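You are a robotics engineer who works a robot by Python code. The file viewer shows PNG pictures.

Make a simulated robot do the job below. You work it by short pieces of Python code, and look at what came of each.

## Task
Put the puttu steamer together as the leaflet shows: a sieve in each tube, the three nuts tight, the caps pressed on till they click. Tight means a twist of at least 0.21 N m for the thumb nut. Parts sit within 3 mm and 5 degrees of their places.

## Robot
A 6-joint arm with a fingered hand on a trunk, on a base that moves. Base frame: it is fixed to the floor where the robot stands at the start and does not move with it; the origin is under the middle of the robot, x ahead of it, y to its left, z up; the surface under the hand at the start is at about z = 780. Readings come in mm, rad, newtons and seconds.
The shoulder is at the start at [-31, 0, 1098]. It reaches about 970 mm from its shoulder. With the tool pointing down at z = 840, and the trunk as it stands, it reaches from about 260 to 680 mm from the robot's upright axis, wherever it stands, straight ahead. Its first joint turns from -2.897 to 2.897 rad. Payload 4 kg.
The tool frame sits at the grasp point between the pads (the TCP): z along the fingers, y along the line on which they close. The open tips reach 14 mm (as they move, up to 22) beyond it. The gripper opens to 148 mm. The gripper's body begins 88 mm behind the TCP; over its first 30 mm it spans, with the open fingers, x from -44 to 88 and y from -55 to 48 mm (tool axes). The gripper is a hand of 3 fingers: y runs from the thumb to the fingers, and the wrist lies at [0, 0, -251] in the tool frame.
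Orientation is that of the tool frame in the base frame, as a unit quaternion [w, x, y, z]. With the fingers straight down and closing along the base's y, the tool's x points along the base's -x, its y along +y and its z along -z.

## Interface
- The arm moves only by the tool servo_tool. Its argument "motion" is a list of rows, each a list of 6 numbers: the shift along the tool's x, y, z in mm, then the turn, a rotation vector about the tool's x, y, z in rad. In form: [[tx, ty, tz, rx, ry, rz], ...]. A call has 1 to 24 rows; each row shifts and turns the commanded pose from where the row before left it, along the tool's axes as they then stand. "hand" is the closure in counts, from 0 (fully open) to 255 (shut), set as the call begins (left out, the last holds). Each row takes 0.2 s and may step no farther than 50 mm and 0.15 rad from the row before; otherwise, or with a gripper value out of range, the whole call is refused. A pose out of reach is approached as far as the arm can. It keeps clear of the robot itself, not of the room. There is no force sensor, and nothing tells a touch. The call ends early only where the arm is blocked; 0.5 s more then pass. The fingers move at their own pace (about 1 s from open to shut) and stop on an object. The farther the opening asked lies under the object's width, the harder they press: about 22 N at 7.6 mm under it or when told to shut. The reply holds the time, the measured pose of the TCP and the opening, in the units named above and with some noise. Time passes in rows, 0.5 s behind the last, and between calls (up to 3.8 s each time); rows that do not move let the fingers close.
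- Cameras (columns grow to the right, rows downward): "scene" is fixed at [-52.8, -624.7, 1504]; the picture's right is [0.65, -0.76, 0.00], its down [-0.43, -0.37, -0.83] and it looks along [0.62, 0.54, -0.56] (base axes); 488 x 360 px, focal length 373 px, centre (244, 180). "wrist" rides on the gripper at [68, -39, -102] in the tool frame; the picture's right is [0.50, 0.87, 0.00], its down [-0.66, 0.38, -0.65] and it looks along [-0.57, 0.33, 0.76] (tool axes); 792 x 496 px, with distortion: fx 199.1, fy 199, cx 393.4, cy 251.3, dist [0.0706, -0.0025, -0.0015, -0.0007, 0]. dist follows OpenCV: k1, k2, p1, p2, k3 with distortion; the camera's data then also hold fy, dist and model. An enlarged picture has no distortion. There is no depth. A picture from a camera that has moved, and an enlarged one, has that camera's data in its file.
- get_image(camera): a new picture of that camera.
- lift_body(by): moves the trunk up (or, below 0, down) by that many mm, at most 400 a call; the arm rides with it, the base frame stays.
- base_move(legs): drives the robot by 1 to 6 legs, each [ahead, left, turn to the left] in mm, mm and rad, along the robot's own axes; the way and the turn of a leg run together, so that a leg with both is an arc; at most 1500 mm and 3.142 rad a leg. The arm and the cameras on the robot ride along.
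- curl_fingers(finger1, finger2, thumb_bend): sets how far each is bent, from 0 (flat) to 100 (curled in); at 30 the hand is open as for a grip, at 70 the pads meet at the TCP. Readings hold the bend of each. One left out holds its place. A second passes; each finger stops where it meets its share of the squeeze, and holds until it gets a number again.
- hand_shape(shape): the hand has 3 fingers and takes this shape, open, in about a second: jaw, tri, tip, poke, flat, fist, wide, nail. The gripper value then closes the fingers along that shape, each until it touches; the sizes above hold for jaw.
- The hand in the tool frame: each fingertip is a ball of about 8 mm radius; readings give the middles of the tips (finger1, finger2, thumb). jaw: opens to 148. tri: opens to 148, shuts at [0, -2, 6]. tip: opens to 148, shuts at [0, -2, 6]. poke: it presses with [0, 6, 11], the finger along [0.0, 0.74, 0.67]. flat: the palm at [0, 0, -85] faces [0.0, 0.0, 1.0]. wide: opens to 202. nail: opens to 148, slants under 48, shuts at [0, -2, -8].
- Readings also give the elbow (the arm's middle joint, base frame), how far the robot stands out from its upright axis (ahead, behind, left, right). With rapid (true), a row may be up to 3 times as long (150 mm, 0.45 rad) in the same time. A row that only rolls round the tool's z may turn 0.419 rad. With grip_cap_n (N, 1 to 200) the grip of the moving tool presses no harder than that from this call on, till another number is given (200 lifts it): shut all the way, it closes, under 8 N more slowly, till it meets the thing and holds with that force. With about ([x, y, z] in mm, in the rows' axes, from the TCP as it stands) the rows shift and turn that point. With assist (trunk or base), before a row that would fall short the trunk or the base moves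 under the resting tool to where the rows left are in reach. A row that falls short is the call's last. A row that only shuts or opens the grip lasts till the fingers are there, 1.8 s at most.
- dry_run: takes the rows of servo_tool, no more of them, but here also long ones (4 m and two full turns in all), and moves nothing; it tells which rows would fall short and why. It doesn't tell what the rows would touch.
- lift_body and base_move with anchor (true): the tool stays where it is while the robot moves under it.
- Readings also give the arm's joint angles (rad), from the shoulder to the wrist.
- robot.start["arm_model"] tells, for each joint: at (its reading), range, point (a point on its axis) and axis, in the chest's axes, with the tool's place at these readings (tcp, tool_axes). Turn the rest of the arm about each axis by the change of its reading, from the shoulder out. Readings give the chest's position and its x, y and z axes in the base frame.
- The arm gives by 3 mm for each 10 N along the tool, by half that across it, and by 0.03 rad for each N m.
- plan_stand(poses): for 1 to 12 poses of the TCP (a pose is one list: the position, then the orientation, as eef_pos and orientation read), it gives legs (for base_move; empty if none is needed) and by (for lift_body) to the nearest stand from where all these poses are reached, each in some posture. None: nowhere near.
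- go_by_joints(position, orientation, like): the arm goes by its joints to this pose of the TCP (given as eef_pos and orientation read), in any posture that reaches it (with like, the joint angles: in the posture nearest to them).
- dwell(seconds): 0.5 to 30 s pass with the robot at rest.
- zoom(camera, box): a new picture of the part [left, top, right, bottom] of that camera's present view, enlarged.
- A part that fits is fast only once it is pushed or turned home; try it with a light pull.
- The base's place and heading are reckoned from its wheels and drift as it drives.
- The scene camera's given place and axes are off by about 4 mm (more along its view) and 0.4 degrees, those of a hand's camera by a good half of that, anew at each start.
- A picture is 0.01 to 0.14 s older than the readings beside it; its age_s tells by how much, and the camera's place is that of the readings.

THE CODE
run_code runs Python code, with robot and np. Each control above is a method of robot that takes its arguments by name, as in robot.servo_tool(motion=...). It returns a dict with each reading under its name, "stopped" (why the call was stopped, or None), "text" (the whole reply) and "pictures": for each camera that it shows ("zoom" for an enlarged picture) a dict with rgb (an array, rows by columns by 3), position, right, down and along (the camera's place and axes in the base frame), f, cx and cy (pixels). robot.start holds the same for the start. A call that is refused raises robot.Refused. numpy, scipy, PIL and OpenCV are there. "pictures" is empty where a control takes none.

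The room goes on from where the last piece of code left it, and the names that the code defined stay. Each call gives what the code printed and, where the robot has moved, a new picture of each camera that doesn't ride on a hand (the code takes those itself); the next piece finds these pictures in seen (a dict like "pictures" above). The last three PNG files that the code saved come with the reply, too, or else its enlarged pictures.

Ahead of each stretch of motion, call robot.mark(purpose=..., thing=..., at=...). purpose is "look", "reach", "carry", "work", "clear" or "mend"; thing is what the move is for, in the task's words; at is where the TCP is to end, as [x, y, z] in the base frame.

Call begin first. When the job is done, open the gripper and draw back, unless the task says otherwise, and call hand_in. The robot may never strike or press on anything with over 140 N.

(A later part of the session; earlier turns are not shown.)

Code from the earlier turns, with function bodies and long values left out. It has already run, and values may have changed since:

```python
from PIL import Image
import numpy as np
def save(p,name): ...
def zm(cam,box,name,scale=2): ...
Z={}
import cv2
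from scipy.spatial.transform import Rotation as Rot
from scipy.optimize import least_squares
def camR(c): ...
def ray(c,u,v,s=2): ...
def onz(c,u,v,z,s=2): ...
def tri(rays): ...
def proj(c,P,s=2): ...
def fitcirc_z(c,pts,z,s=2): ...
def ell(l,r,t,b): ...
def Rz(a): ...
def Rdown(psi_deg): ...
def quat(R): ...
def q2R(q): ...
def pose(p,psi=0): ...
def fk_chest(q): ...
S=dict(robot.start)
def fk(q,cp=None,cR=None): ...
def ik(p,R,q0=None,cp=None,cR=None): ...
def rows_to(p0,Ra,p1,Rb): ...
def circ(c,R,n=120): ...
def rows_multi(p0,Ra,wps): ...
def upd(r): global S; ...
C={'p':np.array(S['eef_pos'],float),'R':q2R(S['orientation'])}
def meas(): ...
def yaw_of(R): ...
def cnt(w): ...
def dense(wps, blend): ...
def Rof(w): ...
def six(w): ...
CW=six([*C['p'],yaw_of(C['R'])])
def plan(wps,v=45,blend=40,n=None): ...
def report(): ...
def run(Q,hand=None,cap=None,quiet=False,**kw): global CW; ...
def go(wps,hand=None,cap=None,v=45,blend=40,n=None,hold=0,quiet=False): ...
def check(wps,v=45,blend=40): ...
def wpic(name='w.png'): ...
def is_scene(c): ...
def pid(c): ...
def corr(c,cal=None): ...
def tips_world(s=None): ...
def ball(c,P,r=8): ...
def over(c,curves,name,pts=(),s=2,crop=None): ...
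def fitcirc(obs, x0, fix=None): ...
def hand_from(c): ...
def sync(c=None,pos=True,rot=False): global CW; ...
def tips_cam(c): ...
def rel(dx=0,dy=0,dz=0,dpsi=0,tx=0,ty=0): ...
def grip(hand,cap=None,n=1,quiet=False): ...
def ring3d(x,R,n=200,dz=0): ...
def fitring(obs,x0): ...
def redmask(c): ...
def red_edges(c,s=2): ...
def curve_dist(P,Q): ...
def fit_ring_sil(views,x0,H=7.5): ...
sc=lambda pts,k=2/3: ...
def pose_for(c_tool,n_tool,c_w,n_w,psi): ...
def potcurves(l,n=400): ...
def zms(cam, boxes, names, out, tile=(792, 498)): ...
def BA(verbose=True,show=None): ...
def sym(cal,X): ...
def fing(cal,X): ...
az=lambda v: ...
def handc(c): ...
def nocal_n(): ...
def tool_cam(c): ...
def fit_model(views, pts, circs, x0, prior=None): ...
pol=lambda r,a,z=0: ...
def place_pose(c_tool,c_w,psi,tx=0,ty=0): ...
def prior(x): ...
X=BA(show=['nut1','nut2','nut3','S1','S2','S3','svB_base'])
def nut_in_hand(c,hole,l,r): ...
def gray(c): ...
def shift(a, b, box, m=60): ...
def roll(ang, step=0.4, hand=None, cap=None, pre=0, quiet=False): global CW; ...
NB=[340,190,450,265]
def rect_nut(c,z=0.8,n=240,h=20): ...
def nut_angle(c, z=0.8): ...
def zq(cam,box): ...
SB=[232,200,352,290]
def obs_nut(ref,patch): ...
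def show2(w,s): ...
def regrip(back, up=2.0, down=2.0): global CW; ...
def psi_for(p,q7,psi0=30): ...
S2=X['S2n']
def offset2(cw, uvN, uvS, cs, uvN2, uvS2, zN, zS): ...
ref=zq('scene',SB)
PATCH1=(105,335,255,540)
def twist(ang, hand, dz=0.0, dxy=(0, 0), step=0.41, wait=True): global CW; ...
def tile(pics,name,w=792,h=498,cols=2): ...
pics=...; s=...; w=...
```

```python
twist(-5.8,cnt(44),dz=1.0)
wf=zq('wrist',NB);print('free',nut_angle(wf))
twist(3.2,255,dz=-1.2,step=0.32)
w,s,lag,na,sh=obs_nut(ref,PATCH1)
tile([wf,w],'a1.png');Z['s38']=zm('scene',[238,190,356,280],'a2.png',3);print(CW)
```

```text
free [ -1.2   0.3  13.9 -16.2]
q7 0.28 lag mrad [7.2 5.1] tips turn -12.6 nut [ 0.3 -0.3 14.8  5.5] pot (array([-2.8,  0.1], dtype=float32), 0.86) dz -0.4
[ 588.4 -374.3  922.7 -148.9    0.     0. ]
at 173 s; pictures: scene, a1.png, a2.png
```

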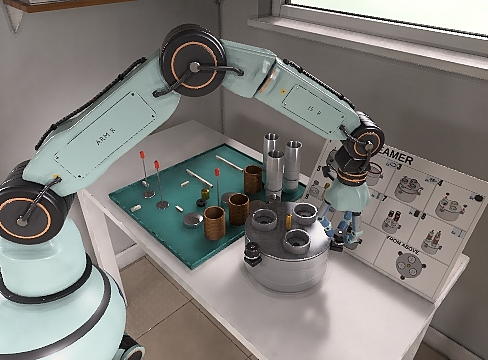

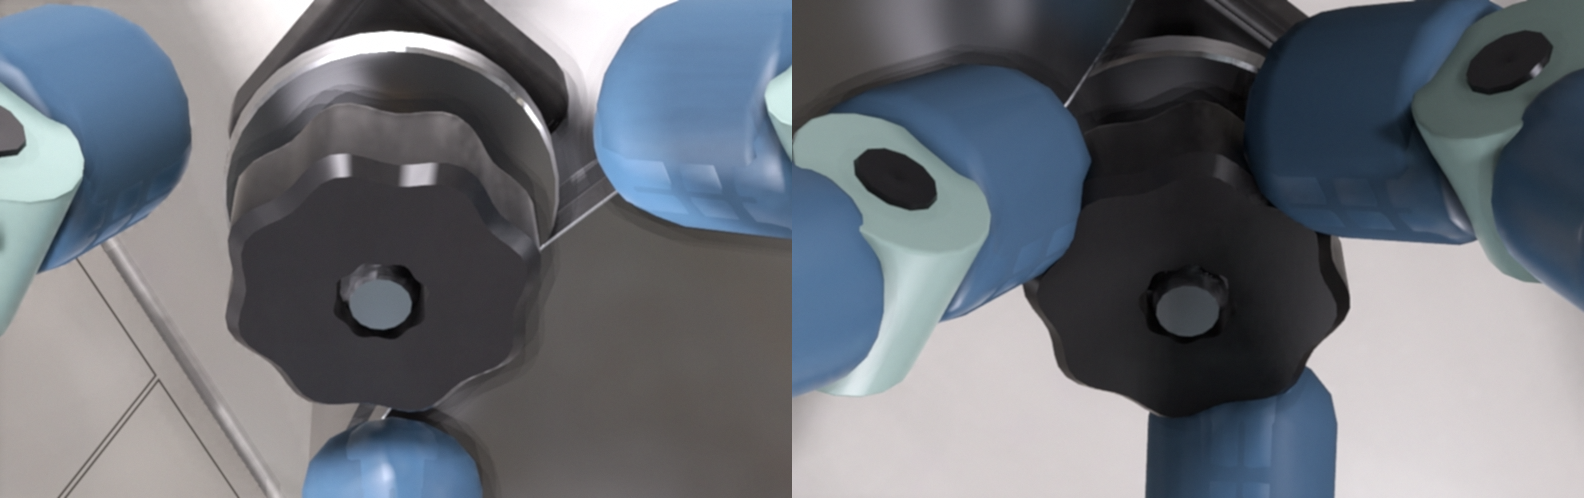

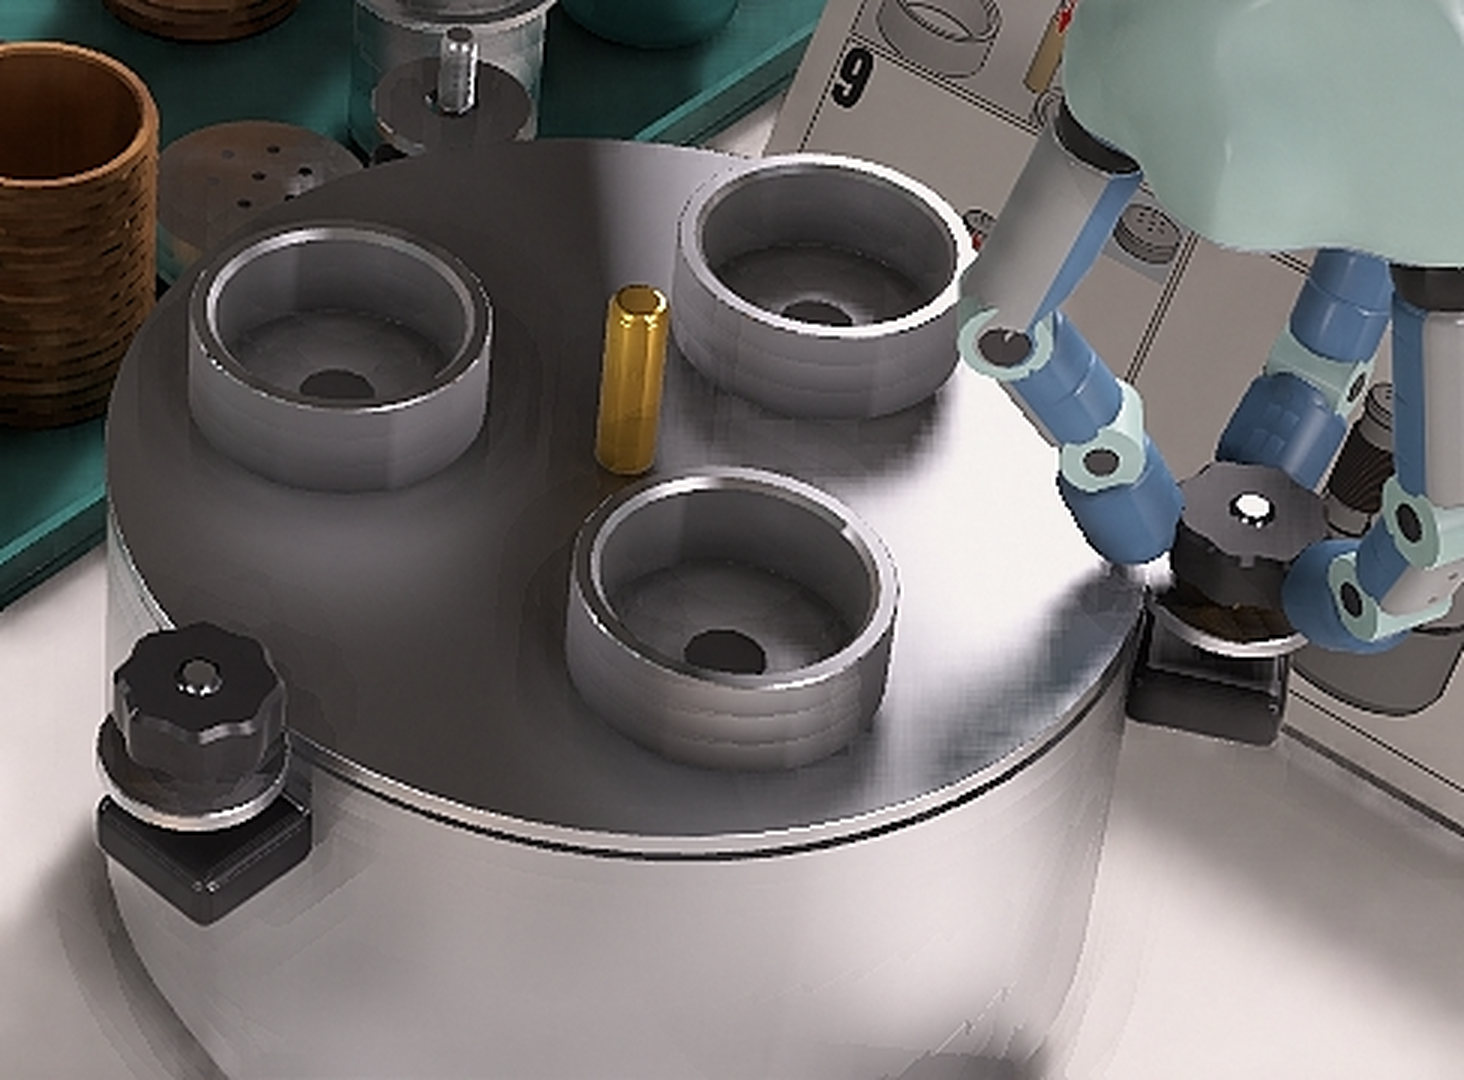

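```python
def rays_cam(c,P):
    K=np.array([[c['f'],0,c['cx']],[0,c.get('fy',c['f']),c['cy']],[0,0,1]]);D=np.array(c.get('dist',np.zeros(5)),float)
    xy=cv2.undistortPointsIter(P.reshape(-1,1,2).astype(float)+.5,K,D,None,None,(3,50,1e-9)).reshape(-1,2)
    d=np.c_[xy,np.ones(len(xy))];return d/np.linalg.norm(d,axis=1)[:,None]
def rot_between(a,b,dbg=None):
    # small turn of the hand (mrad, about base x,y,z) from the far background of two whole wrist pictures
    A=gray(a).astype(np.uint8);B=gray(b).astype(np.uint8)
    m=np.full(A.shape,255,np.uint8);m[150:,165:630]=0;m[380:,110:690]=0
    P=cv2.goodFeaturesToTrack(A,400,.01,6,mask=m)
    Q,st,_=cv2.calcOpticalFlowPyrLK(A,B,P,None,winSize=(21,21),maxLevel=3)
    ok=st.ravel()==1;da=rays_cam(a,P[ok]);db=rays_cam(a,Q[ok]);Rc=camR(a);dw=da@Rc.T
    # rough depth: table plane where the ray meets the table, else far
    o=np.array(a['position']);t=np.where(dw[:,2]<-.05,(785-o[2])/np.minimum(dw[:,2],-.05),1500);H=o+dw*t[:,None]
    on=(H[:,0]>330)&(H[:,0]<900)&(abs(H[:,1])<600);t=np.where(on,t,np.where(dw[:,0]>.3,350,1500))
    def f(x):
        v=(dw*t[:,None]-x[3:])@Rot.from_rotvec(x[:3]*1e-3).as_matrix()@Rc;v/=np.linalg.norm(v,axis=1)[:,None]
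        return np.r_[((v-db)*1e3).ravel(),x[3:]*.5]
    s=least_squares(f,np.zeros(6),loss='cauchy',f_scale=.7)
    return s.x,int(ok.sum()),np.median(np.abs(s.fun))
def wq(): return robot.get_image(camera='wrist')['pictures']['wrist']
A=wq();print(S['fingertips'],S['grip_width'])
robot.mark(purpose='clear',thing='thumb nut',at=[588.4,-374.3,960])
grip(cnt(44))
B=wq();print(rot_between(A,B))
w=zq('wrist',NB);print(nut_angle(w));tile([A,B,w],'a1.png')
```

```text
[[19.4, 4.5, 4.6], [-12.6, 14.5, 4.7], [-0.6, -19.2, 5.1]] 25.7
t 174.6 pos [ 588.2 -376.6  922.2] yaw -148.90 | err [-0.22, -2.3, -0.5] mrad [0.0, 0.0, 0.9] | w 43.4 tips [[26.0, 15.2, 6.3], [-25.7, 15.1, 5.1], [-0.9, -31.2, 6.4]] q [0.68, 0.69, 0.0, 1.33, 0.12, 1.0, 0.29] stop None
(array([-2.1, -0.6, -7.1,  0.5,  0. , -0.5]), 302, np.float64(0.19864354663490236))
[ 0.4 -0.2 14.8  5.3]
at 175 s; pictures: scene, a1.png
```

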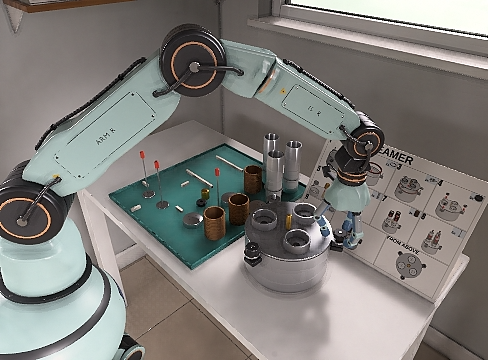

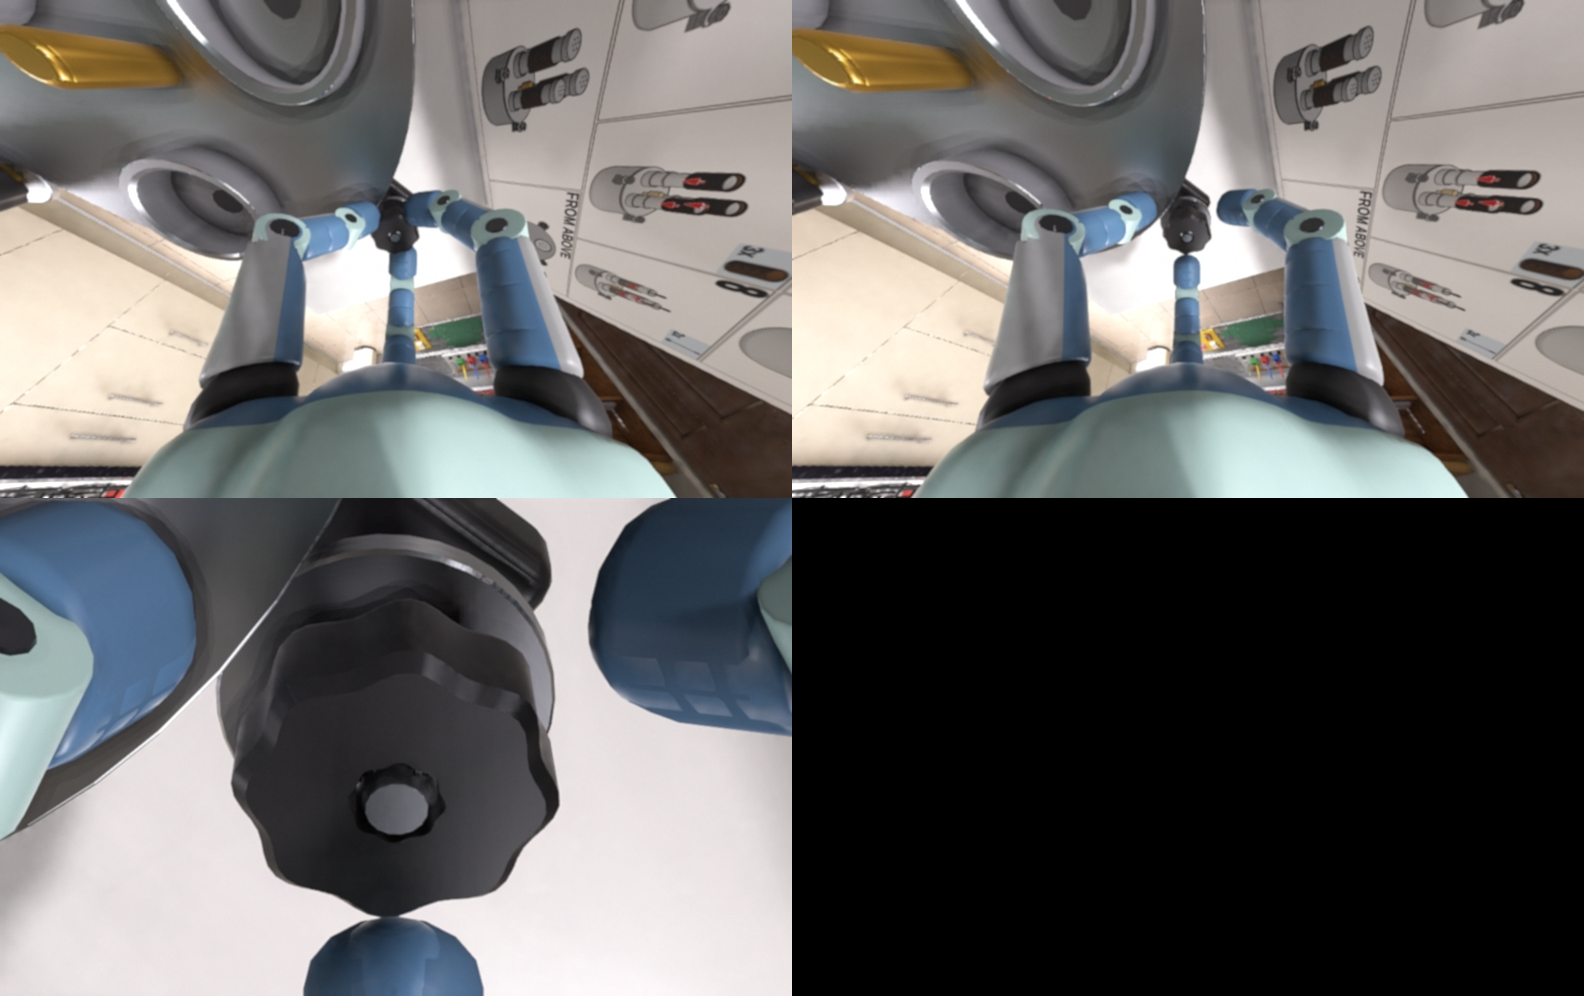

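```python
wt=tri([ray(corr(Z['w1_ring']),343,662),ray(corr(Z['w_ring']),337,660),ray(corr(Z['lid']),365,630)]);print('weight',wt)
n3=X['nut3']
robot.mark(purpose='reach',thing='thumb nut',at=[n3[0],n3[1],805])
wps=[rel(0,0,70,10),[n3[0],n3[1]-20,1005,-58],[n3[0]+1,n3[1]+1.5,960,-54],[n3[0]+1,n3[1]+1.5,835,-54]]
check(wps,v=48,blend=[30,15,15])
go(wps,v=48,blend=[30,15,15])
Z['w39']=zm('wrist',[320,150,470,300],'a1.png');sync(Z['w39'],pos=False)
Z['s39']=zm('scene',[238,190,356,280],'a2.png',3)
```

```text
weight (array([600.7,  91.6, 813.3]), [0.23, 1.2, 1.38])
17 rows
every row is in reach
t 178.4 pos [564.9  70.2 836.3] yaw -54.10 | err [-0.21, -1.59, 1.3] mrad [-1.8, -3.6, -1.8] | w 43.6 tips [[26.0, 15.2, 6.3], [-25.7, 15.1, 5.1], [-0.9, -31.2, 6.4]] q [-0.15, 0.51, 0.0, 1.97, -0.05, 0.51, -0.43] stop None
cam-based TCP [566.2  70.8 836.9] yaw -54.13 minus cmd [ 1.1 -1.   1.9] mrad [-0.8 -1.1 -2.3] reading-cam [-1.3 -0.6 -0.6]
at 178 s; pictures: scene, a1.png, a2.png
```

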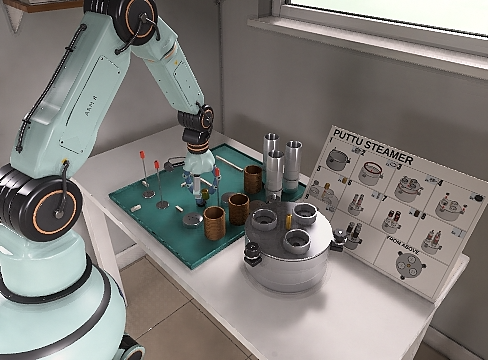

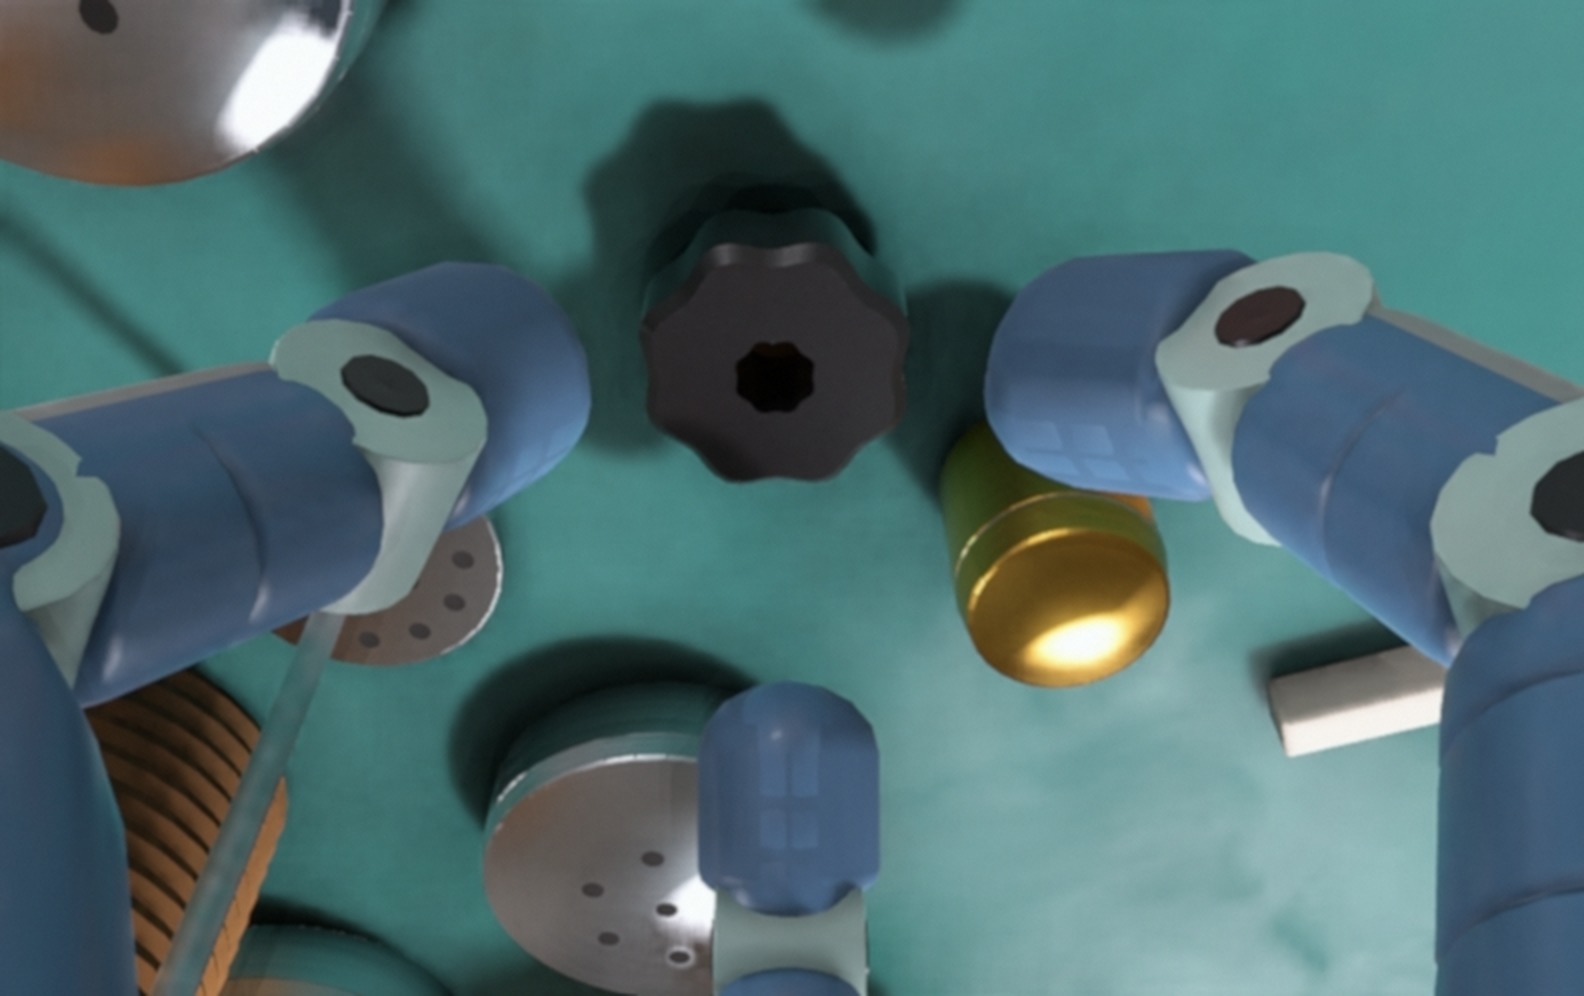

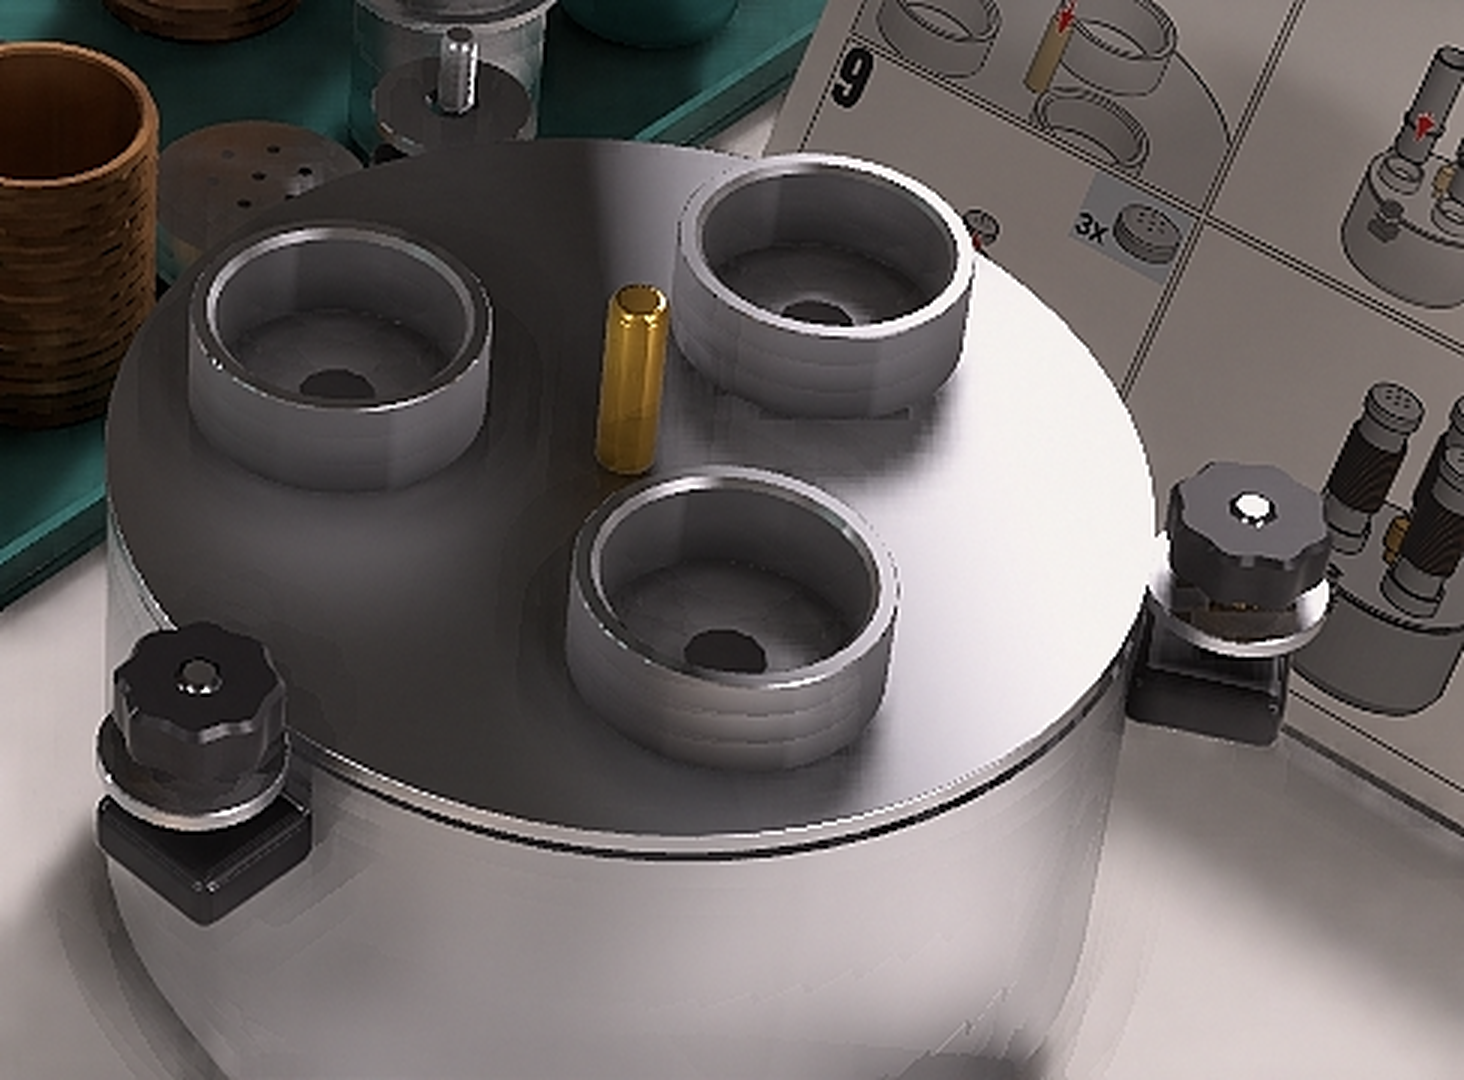

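```python
import inspect
ph,Rh=handc(Z['w39']);N=onz(corr(Z['w39']),775,377,803.3);d=N-ph
print(ph,N,d,CW,meas())
```

```text
[566.2  70.8 836.9] [564.3  70.1 803.3] [ -1.8  -0.7 -33.6] [565.1  71.8 835.  -54.    0.    0. ] (array([564.9,  70.2, 836.3]), array([[-0.6,  0.8,  0. ],
       [ 0.8,  0.6, -0. ],
       [-0. ,  0. , -1. ]]))
at 178 s; pictures: none, as the robot has not moved
```

```python
dz=804.3-0.5*(ph[2]+meas()[0][2])
go([rel(d[0],d[1],-12),rel(d[0],d[1],dz)],v=20,blend=8); grip(255)
Z['w40']=zm('wrist',[300,120,490,280],'w40.png')
print(CW,psi_for([612,-166.5,924.4],-2.91))
```

```text
t 179.3 pos [563.7  68.3 804. ] yaw -54.10 | err [0.44, -2.74, 1.3] mrad [-0.0, -4.5, -1.8] | w 43.6 tips [[26.0, 15.2, 6.3], [-25.7, 15.1, 5.1], [-0.9, -31.2, 6.4]] q [-0.15, 0.58, 0.0, 1.98, -0.06, 0.44, -0.42] stop None
t 180.4 pos [563.6  68.4 804.1] yaw -54.10 | err [0.34, -2.64, 1.4] mrad [-0.0, -4.5, -1.8] | w 25.5 tips [[17.6, 10.5, 5.2], [-19.0, 10.4, 6.1], [-1.1, -17.6, 5.9]] q [-0.15, 0.58, 0.0, 1.98, -0.06, 0.44, -0.42] stop None
[563.3  71.  802.7 -54.    0.    0. ] 55.050397742492514
at 180 s; pictures: scene, w40.png
```

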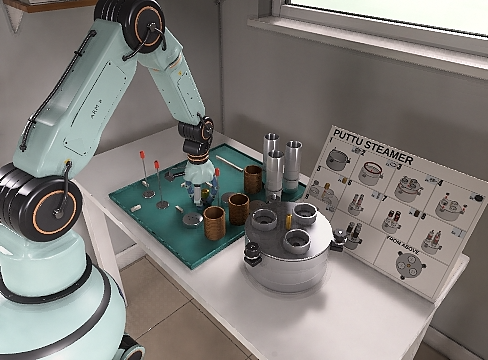

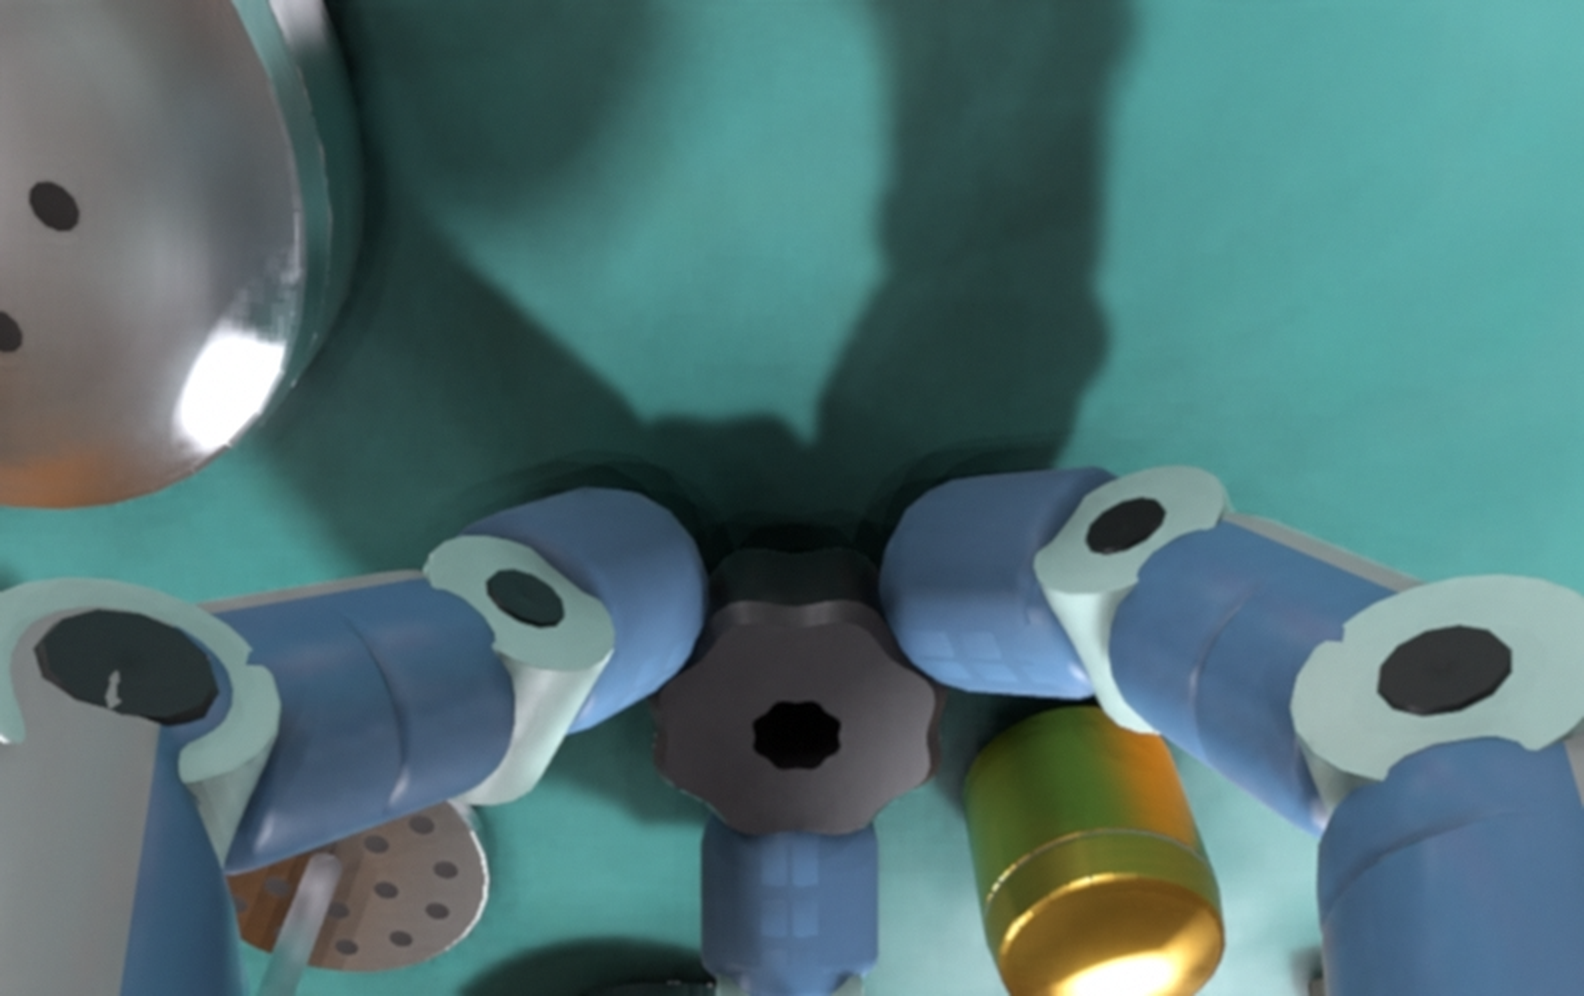

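```python
robot.mark(purpose='carry',thing='thumb nut',at=[612,-166.5,924.4])
p0=CW.copy()
wps=[[p0[0],p0[1],930,-54],[p0[0]+2,p0[1]-5,995,-40],[612.5,-165.5,995,50],[612.5,-165.5,948,55]]
check(wps,blend=35)
go(wps,blend=35)
Z['w41']=zm('wrist',[320,140,470,260],'w41.png')
Z['s41']=zm('scene',[280,190,330,228],'s41.png')
```

```text
19 rows
every row is in reach
t 184.7 pos [ 611.6 -167.2  947.8] yaw 55.03 | err [-0.9, -1.7, -0.2] mrad [-0.1, 4.5, 0.5] | w 24.9 tips [[16.1, 9.9, 4.1], [-19.6, 10.8, 6.3], [-1.1, -17.6, 5.9]] q [0.33, 0.44, 0.0, 1.67, 0.06, 0.89, -2.9] stop None
at 185 s; pictures: scene, w41.png, s41.png
```

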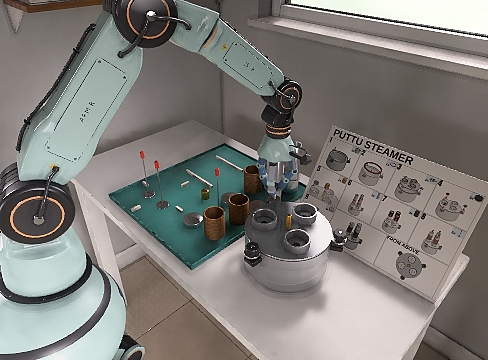

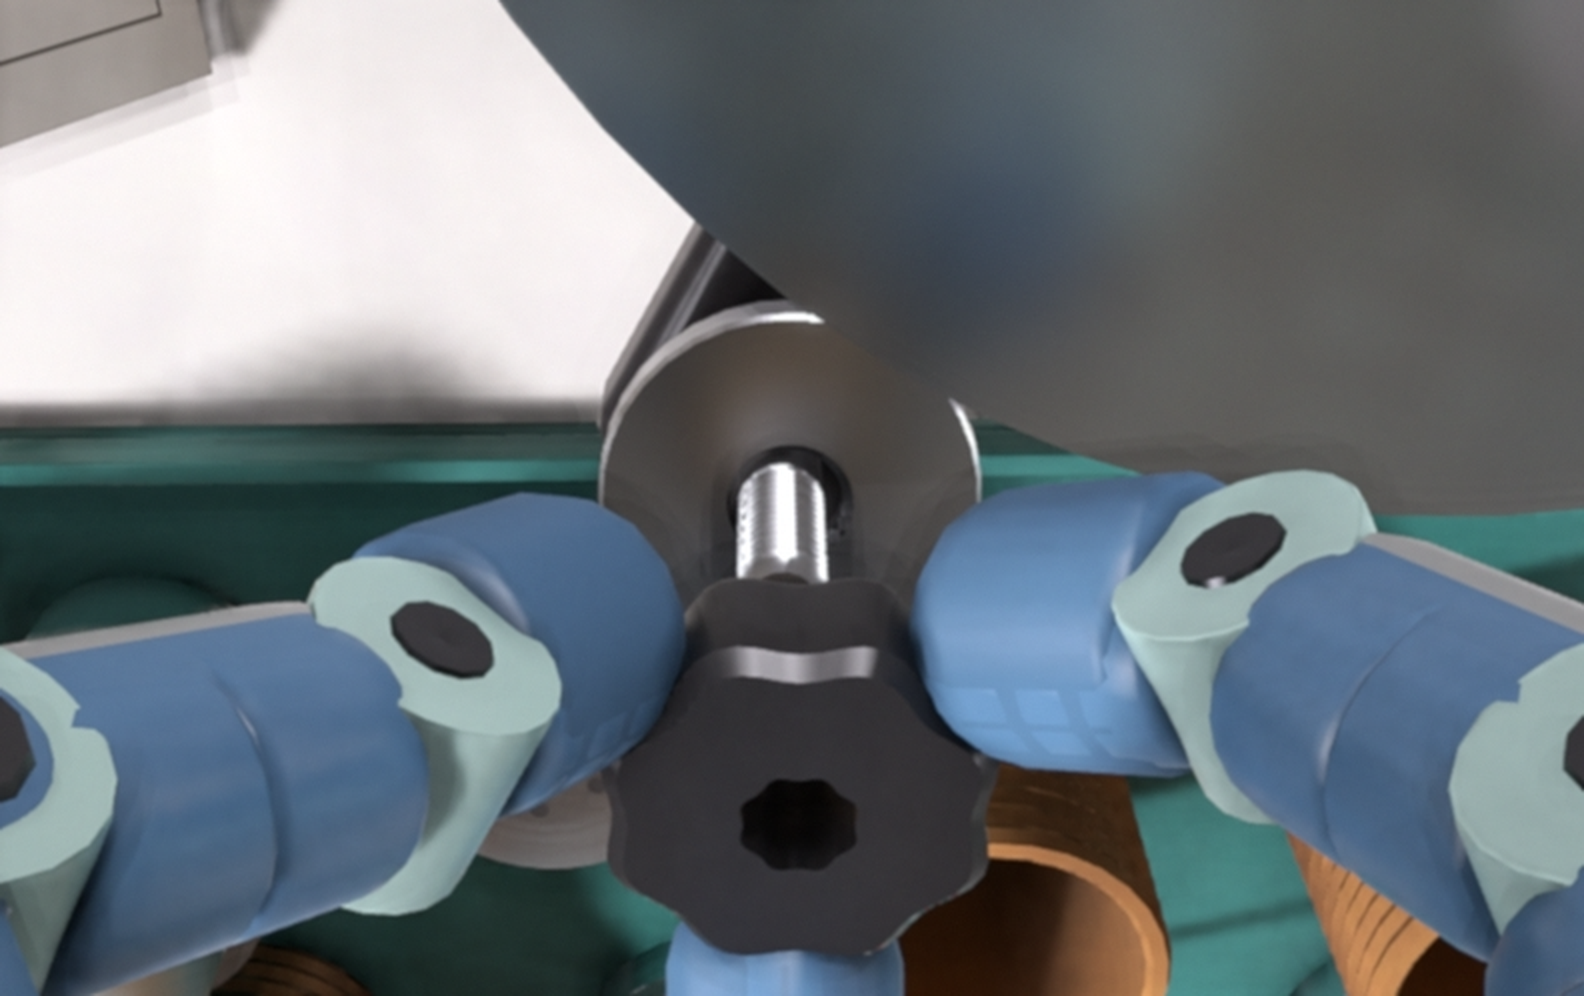

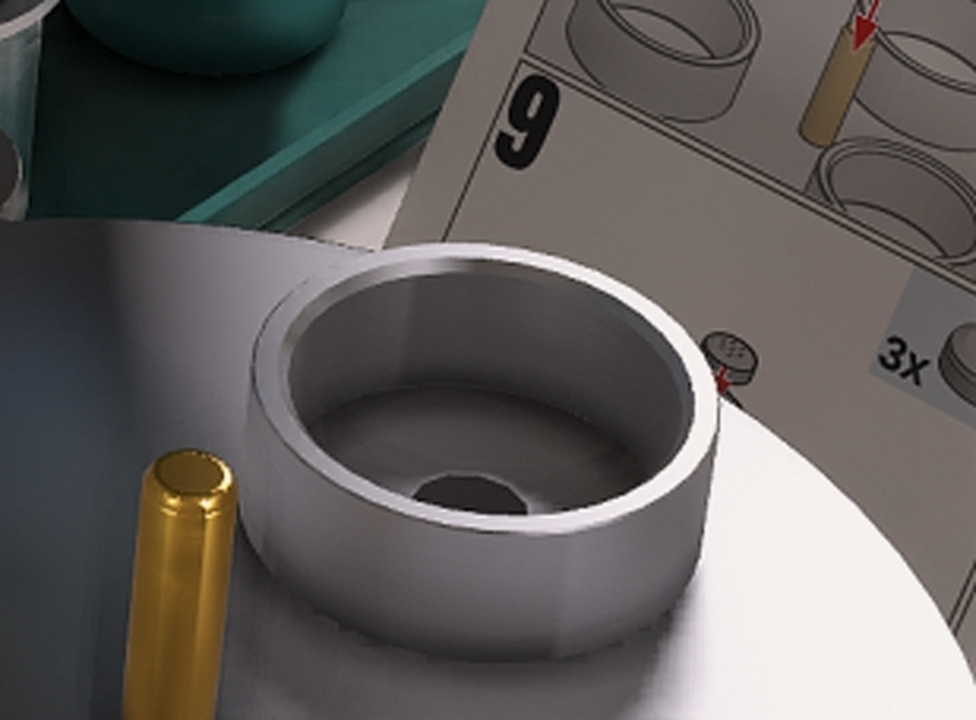

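```python
Z['s41']=zm('scene',[252,168,302,206],'s41.png')
print(proj(corr(Z['s41']),[612,-166.5,923.1]))
```

```text
[[433.6 470.6]]
at 185 s; pictures: s41.png
```

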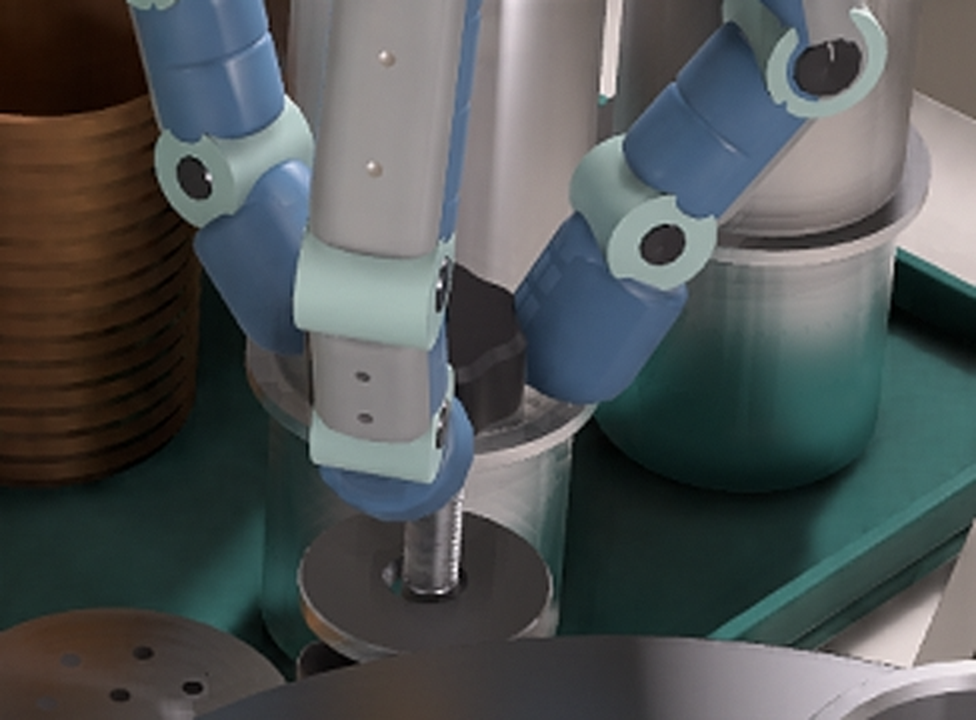

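```python
cw=corr(Z['w41']);cs=corr(Z['s41'])
ph,Rh=handc(Z['w41']);print(ph)
zN=ph[2]-0.8
N=onz(cw,799,825,zN);print('nut',N,N-ph)
for uv in [(783,600),(783,606)]: print('stud',onz(cw,*uv,923.1))
print('stud near edge of top (chamfer start)',onz(cw,783,550,922.5))
for uv in [(609,830),(990,830),(797,680),(800,955)]: print(np.linalg.norm((onz(cw,*uv,zN-0.5)-N)[:2]))
# scene: stud edges and nut edge
a=onz(cs,405,540,915);b=onz(cs,463,540,915);print(a,b,(a+b)/2,np.linalg.norm(a-b))
print(proj(cs,N), proj(cw,[612,-166.5,923.1]))
over(cw,[circ([612,-166.5,923.1],3),circ([612,-166.5,905.7],3),circ(N,14)],'o1.png') if False else None
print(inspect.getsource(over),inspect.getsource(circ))
```

```text
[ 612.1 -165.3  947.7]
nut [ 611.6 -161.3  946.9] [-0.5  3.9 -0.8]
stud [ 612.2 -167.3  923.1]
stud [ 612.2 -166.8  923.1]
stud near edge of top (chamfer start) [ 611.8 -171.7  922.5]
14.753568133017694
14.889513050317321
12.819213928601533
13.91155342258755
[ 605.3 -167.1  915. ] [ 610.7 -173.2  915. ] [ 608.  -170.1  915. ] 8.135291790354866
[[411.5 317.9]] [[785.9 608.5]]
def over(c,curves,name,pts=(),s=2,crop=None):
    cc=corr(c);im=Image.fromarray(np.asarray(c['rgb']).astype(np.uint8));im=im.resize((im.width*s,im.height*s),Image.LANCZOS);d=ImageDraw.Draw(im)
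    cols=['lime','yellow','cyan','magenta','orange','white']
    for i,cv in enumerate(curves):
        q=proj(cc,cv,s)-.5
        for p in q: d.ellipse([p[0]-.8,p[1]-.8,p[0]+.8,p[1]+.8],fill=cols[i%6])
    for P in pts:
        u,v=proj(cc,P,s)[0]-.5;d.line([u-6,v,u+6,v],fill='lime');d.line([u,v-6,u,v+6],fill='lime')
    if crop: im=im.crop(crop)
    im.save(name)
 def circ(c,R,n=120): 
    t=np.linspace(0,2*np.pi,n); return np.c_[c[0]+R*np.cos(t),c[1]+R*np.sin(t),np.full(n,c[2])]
at 185 s; pictures: none, as the robot has not moved
```

```python
p40,R40=handc(Z['w40']);N40=onz(corr(Z['w40']),797,735,803.3);print(p40,N40,N40-p40)
for k,uv in (('w40',(797,735)),('w41',(799,825))):
    ct=tool_cam(Z[k])
    for zt in (-3,-2,-1,0,1): print(k,zt,onz(ct,*uv,zt))
print(S['fingertips'])
over(Z['s41'],[circ([612,-166.5,923.1],4),circ([612,-166.5,905.7],4),circ(N,14.5),circ(N-[0,0,2],14.5),circ(N-[0,0,10],14.5)],'o1.png')
over(Z['w41'],[circ([612,-166.5,923.1],4),circ([612,-166.5,905.7],4),circ(N,14.5),circ(N-[0,0,10],14.5)],'o2.png')
```

```text
[563.3  69.8 804.4] [566.9  69.  803.3] [ 3.5 -0.7 -1.1]
w40 -3 [ 0.   0.8 -3. ]
w40 -2 [-0.6  1.2 -2. ]
w40 -1 [-1.3  1.6 -1. ]
w40 0 [-2.  2.  0.]
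w40 1 [-2.6  2.4  1. ]
w41 -3 [-0.5  1.1 -3. ]
w41 -2 [-1.1  1.5 -2. ]
w41 -1 [-1.8  1.9 -1. ]
w41 0 [-2.4  2.3  0. ]
w41 1 [-3.1  2.7  1. ]
[[16.1, 9.9, 4.1], [-19.6, 10.8, 6.3], [-1.1, -17.6, 5.9]]
at 185 s; pictures: o1.png, o2.png
```

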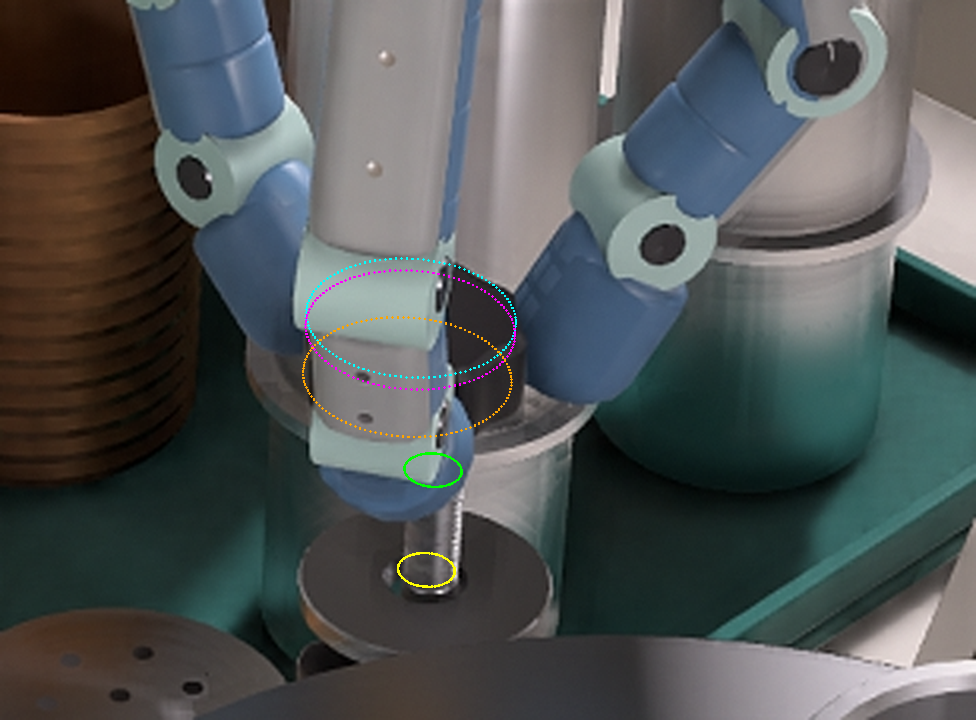

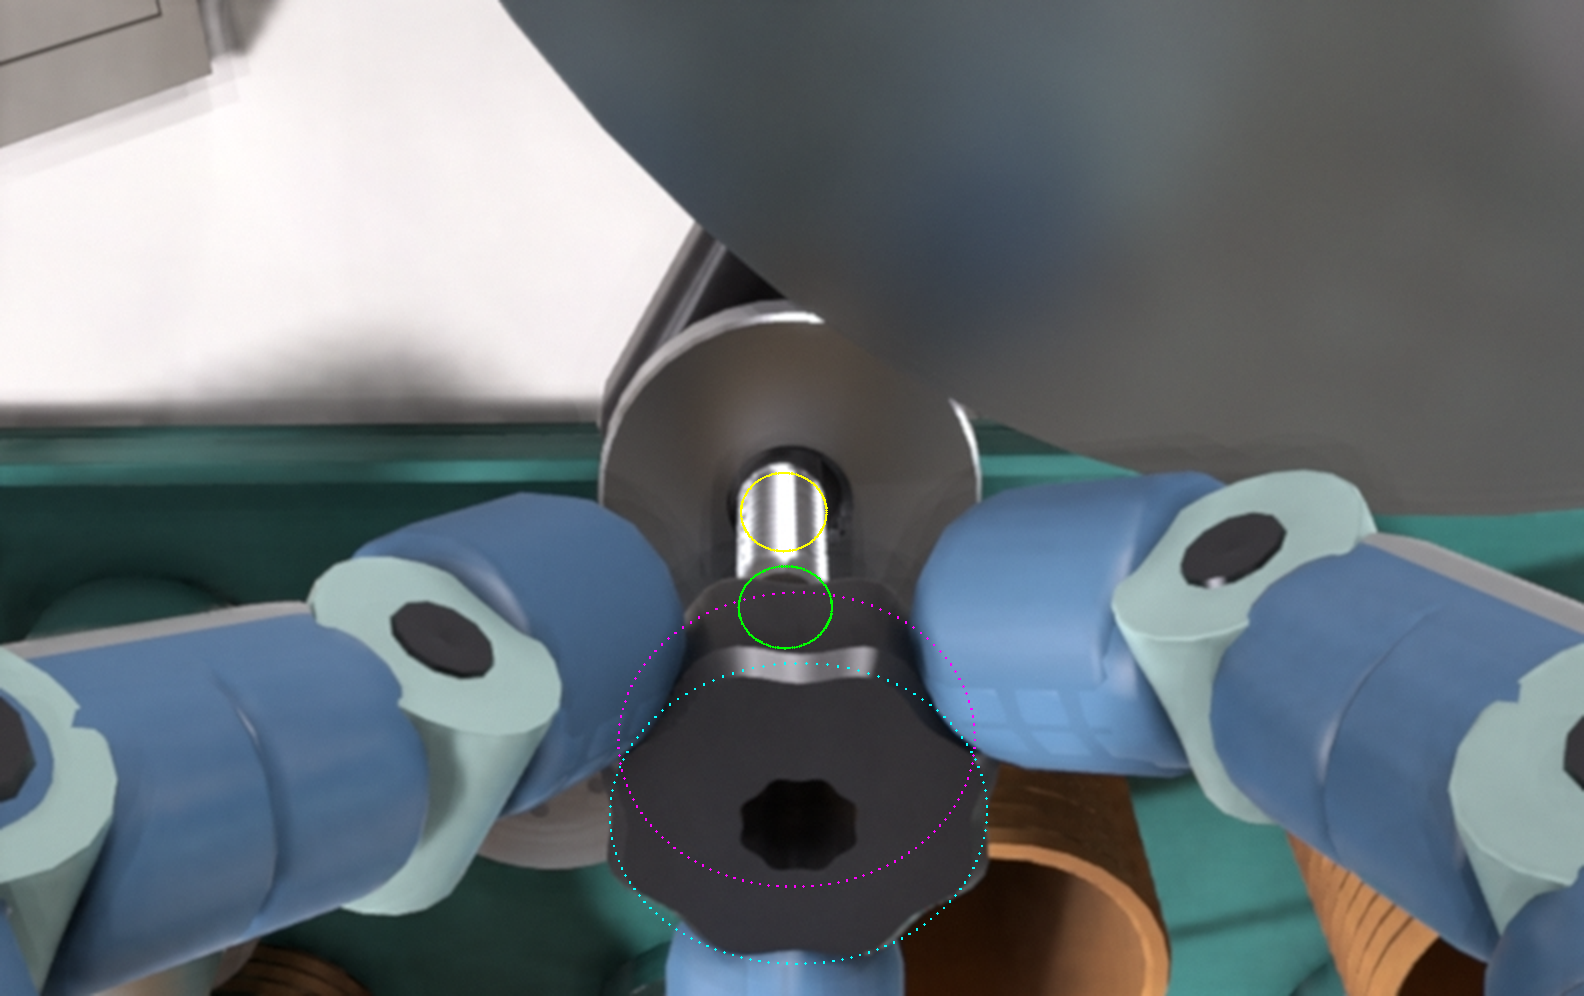

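```python
import cv2
def rect(c,cen,half=20,ppm=12,psi=0,tilt=(0,0)):
    cc=corr(c);n=int(2*half*ppm);g=(np.arange(n)+.5)/ppm-half
    U,V=np.meshgrid(g,-g);a=np.radians(psi)
    x=U*np.cos(a)-V*np.sin(a);y=U*np.sin(a)+V*np.cos(a)
    P=np.c_[cen[0]+x.ravel(),cen[1]+y.ravel(),cen[2]+(tilt[0]*U+tilt[1]*V).ravel()]
    q=proj(cc,P,1)-.5
    return cv2.remap(np.asarray(c['rgb']).astype(np.uint8),q[:,0].reshape(n,n).astype(np.float32),q[:,1].reshape(n,n).astype(np.float32),cv2.INTER_CUBIC)
def gam(a,g=.55): return (255*(a/255.)**g).astype(np.uint8)
N39=onz(corr(Z['w39']),775,377,803.3)
ims=[rect(Z['w39'],N39,psi=-54+120),rect(Z['w40'],N40,psi=-54+120),rect(Z['w41'],N,psi=55+120)]
out=[]
for a in ims:
    a=gam(a);n=a.shape[0]
    for r in (4,13,14,15): cv2.circle(a,(n//2,n//2),r*12,(0,255,0),1)
    out.append(a)
Image.fromarray(np.hstack(out)).save('o1.png')
```

```text
at 185 s; pictures: o1.png
```

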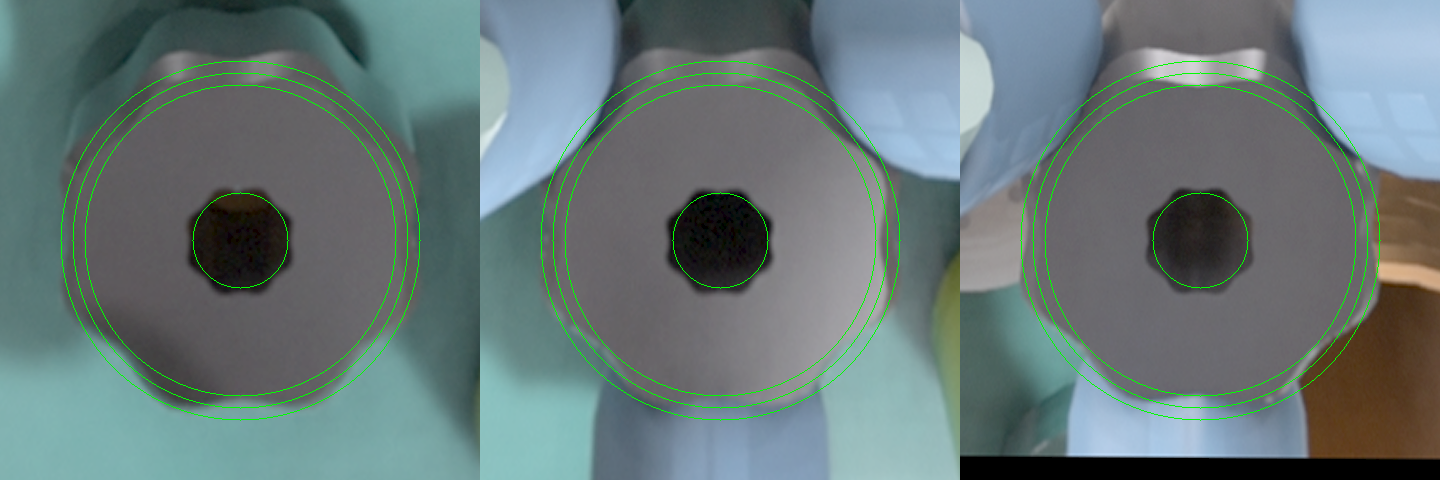

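```python
go([rel(0.6,-4.5,-3),rel(0.6,-4.5,-12)],v=8,blend=3)
Z['w42']=zm('wrist',[320,140,470,260],'w42.png')
Z['s42']=zm('scene',[252,168,302,206],'s42.png')
ph,Rh=handc(Z['w42']);print(ph, onz(tool_cam(Z['w42']),799,825,0))
```

```text
t 185.5 pos [ 613.1 -172.2  937.2] yaw 55.03 | err [0.0, -2.2, 1.2] mrad [-0.1, 4.5, 0.5] | w 24.9 tips [[16.1, 9.9, 4.1], [-19.6, 10.8, 6.3], [-1.1, -17.6, 5.9]] q [0.34, 0.46, 0.0, 1.67, 0.06, 0.87, -2.91] stop None
[ 612.8 -169.7  936.5] [-2.4  2.3  0. ]
at 185 s; pictures: scene, w42.png, s42.png
```

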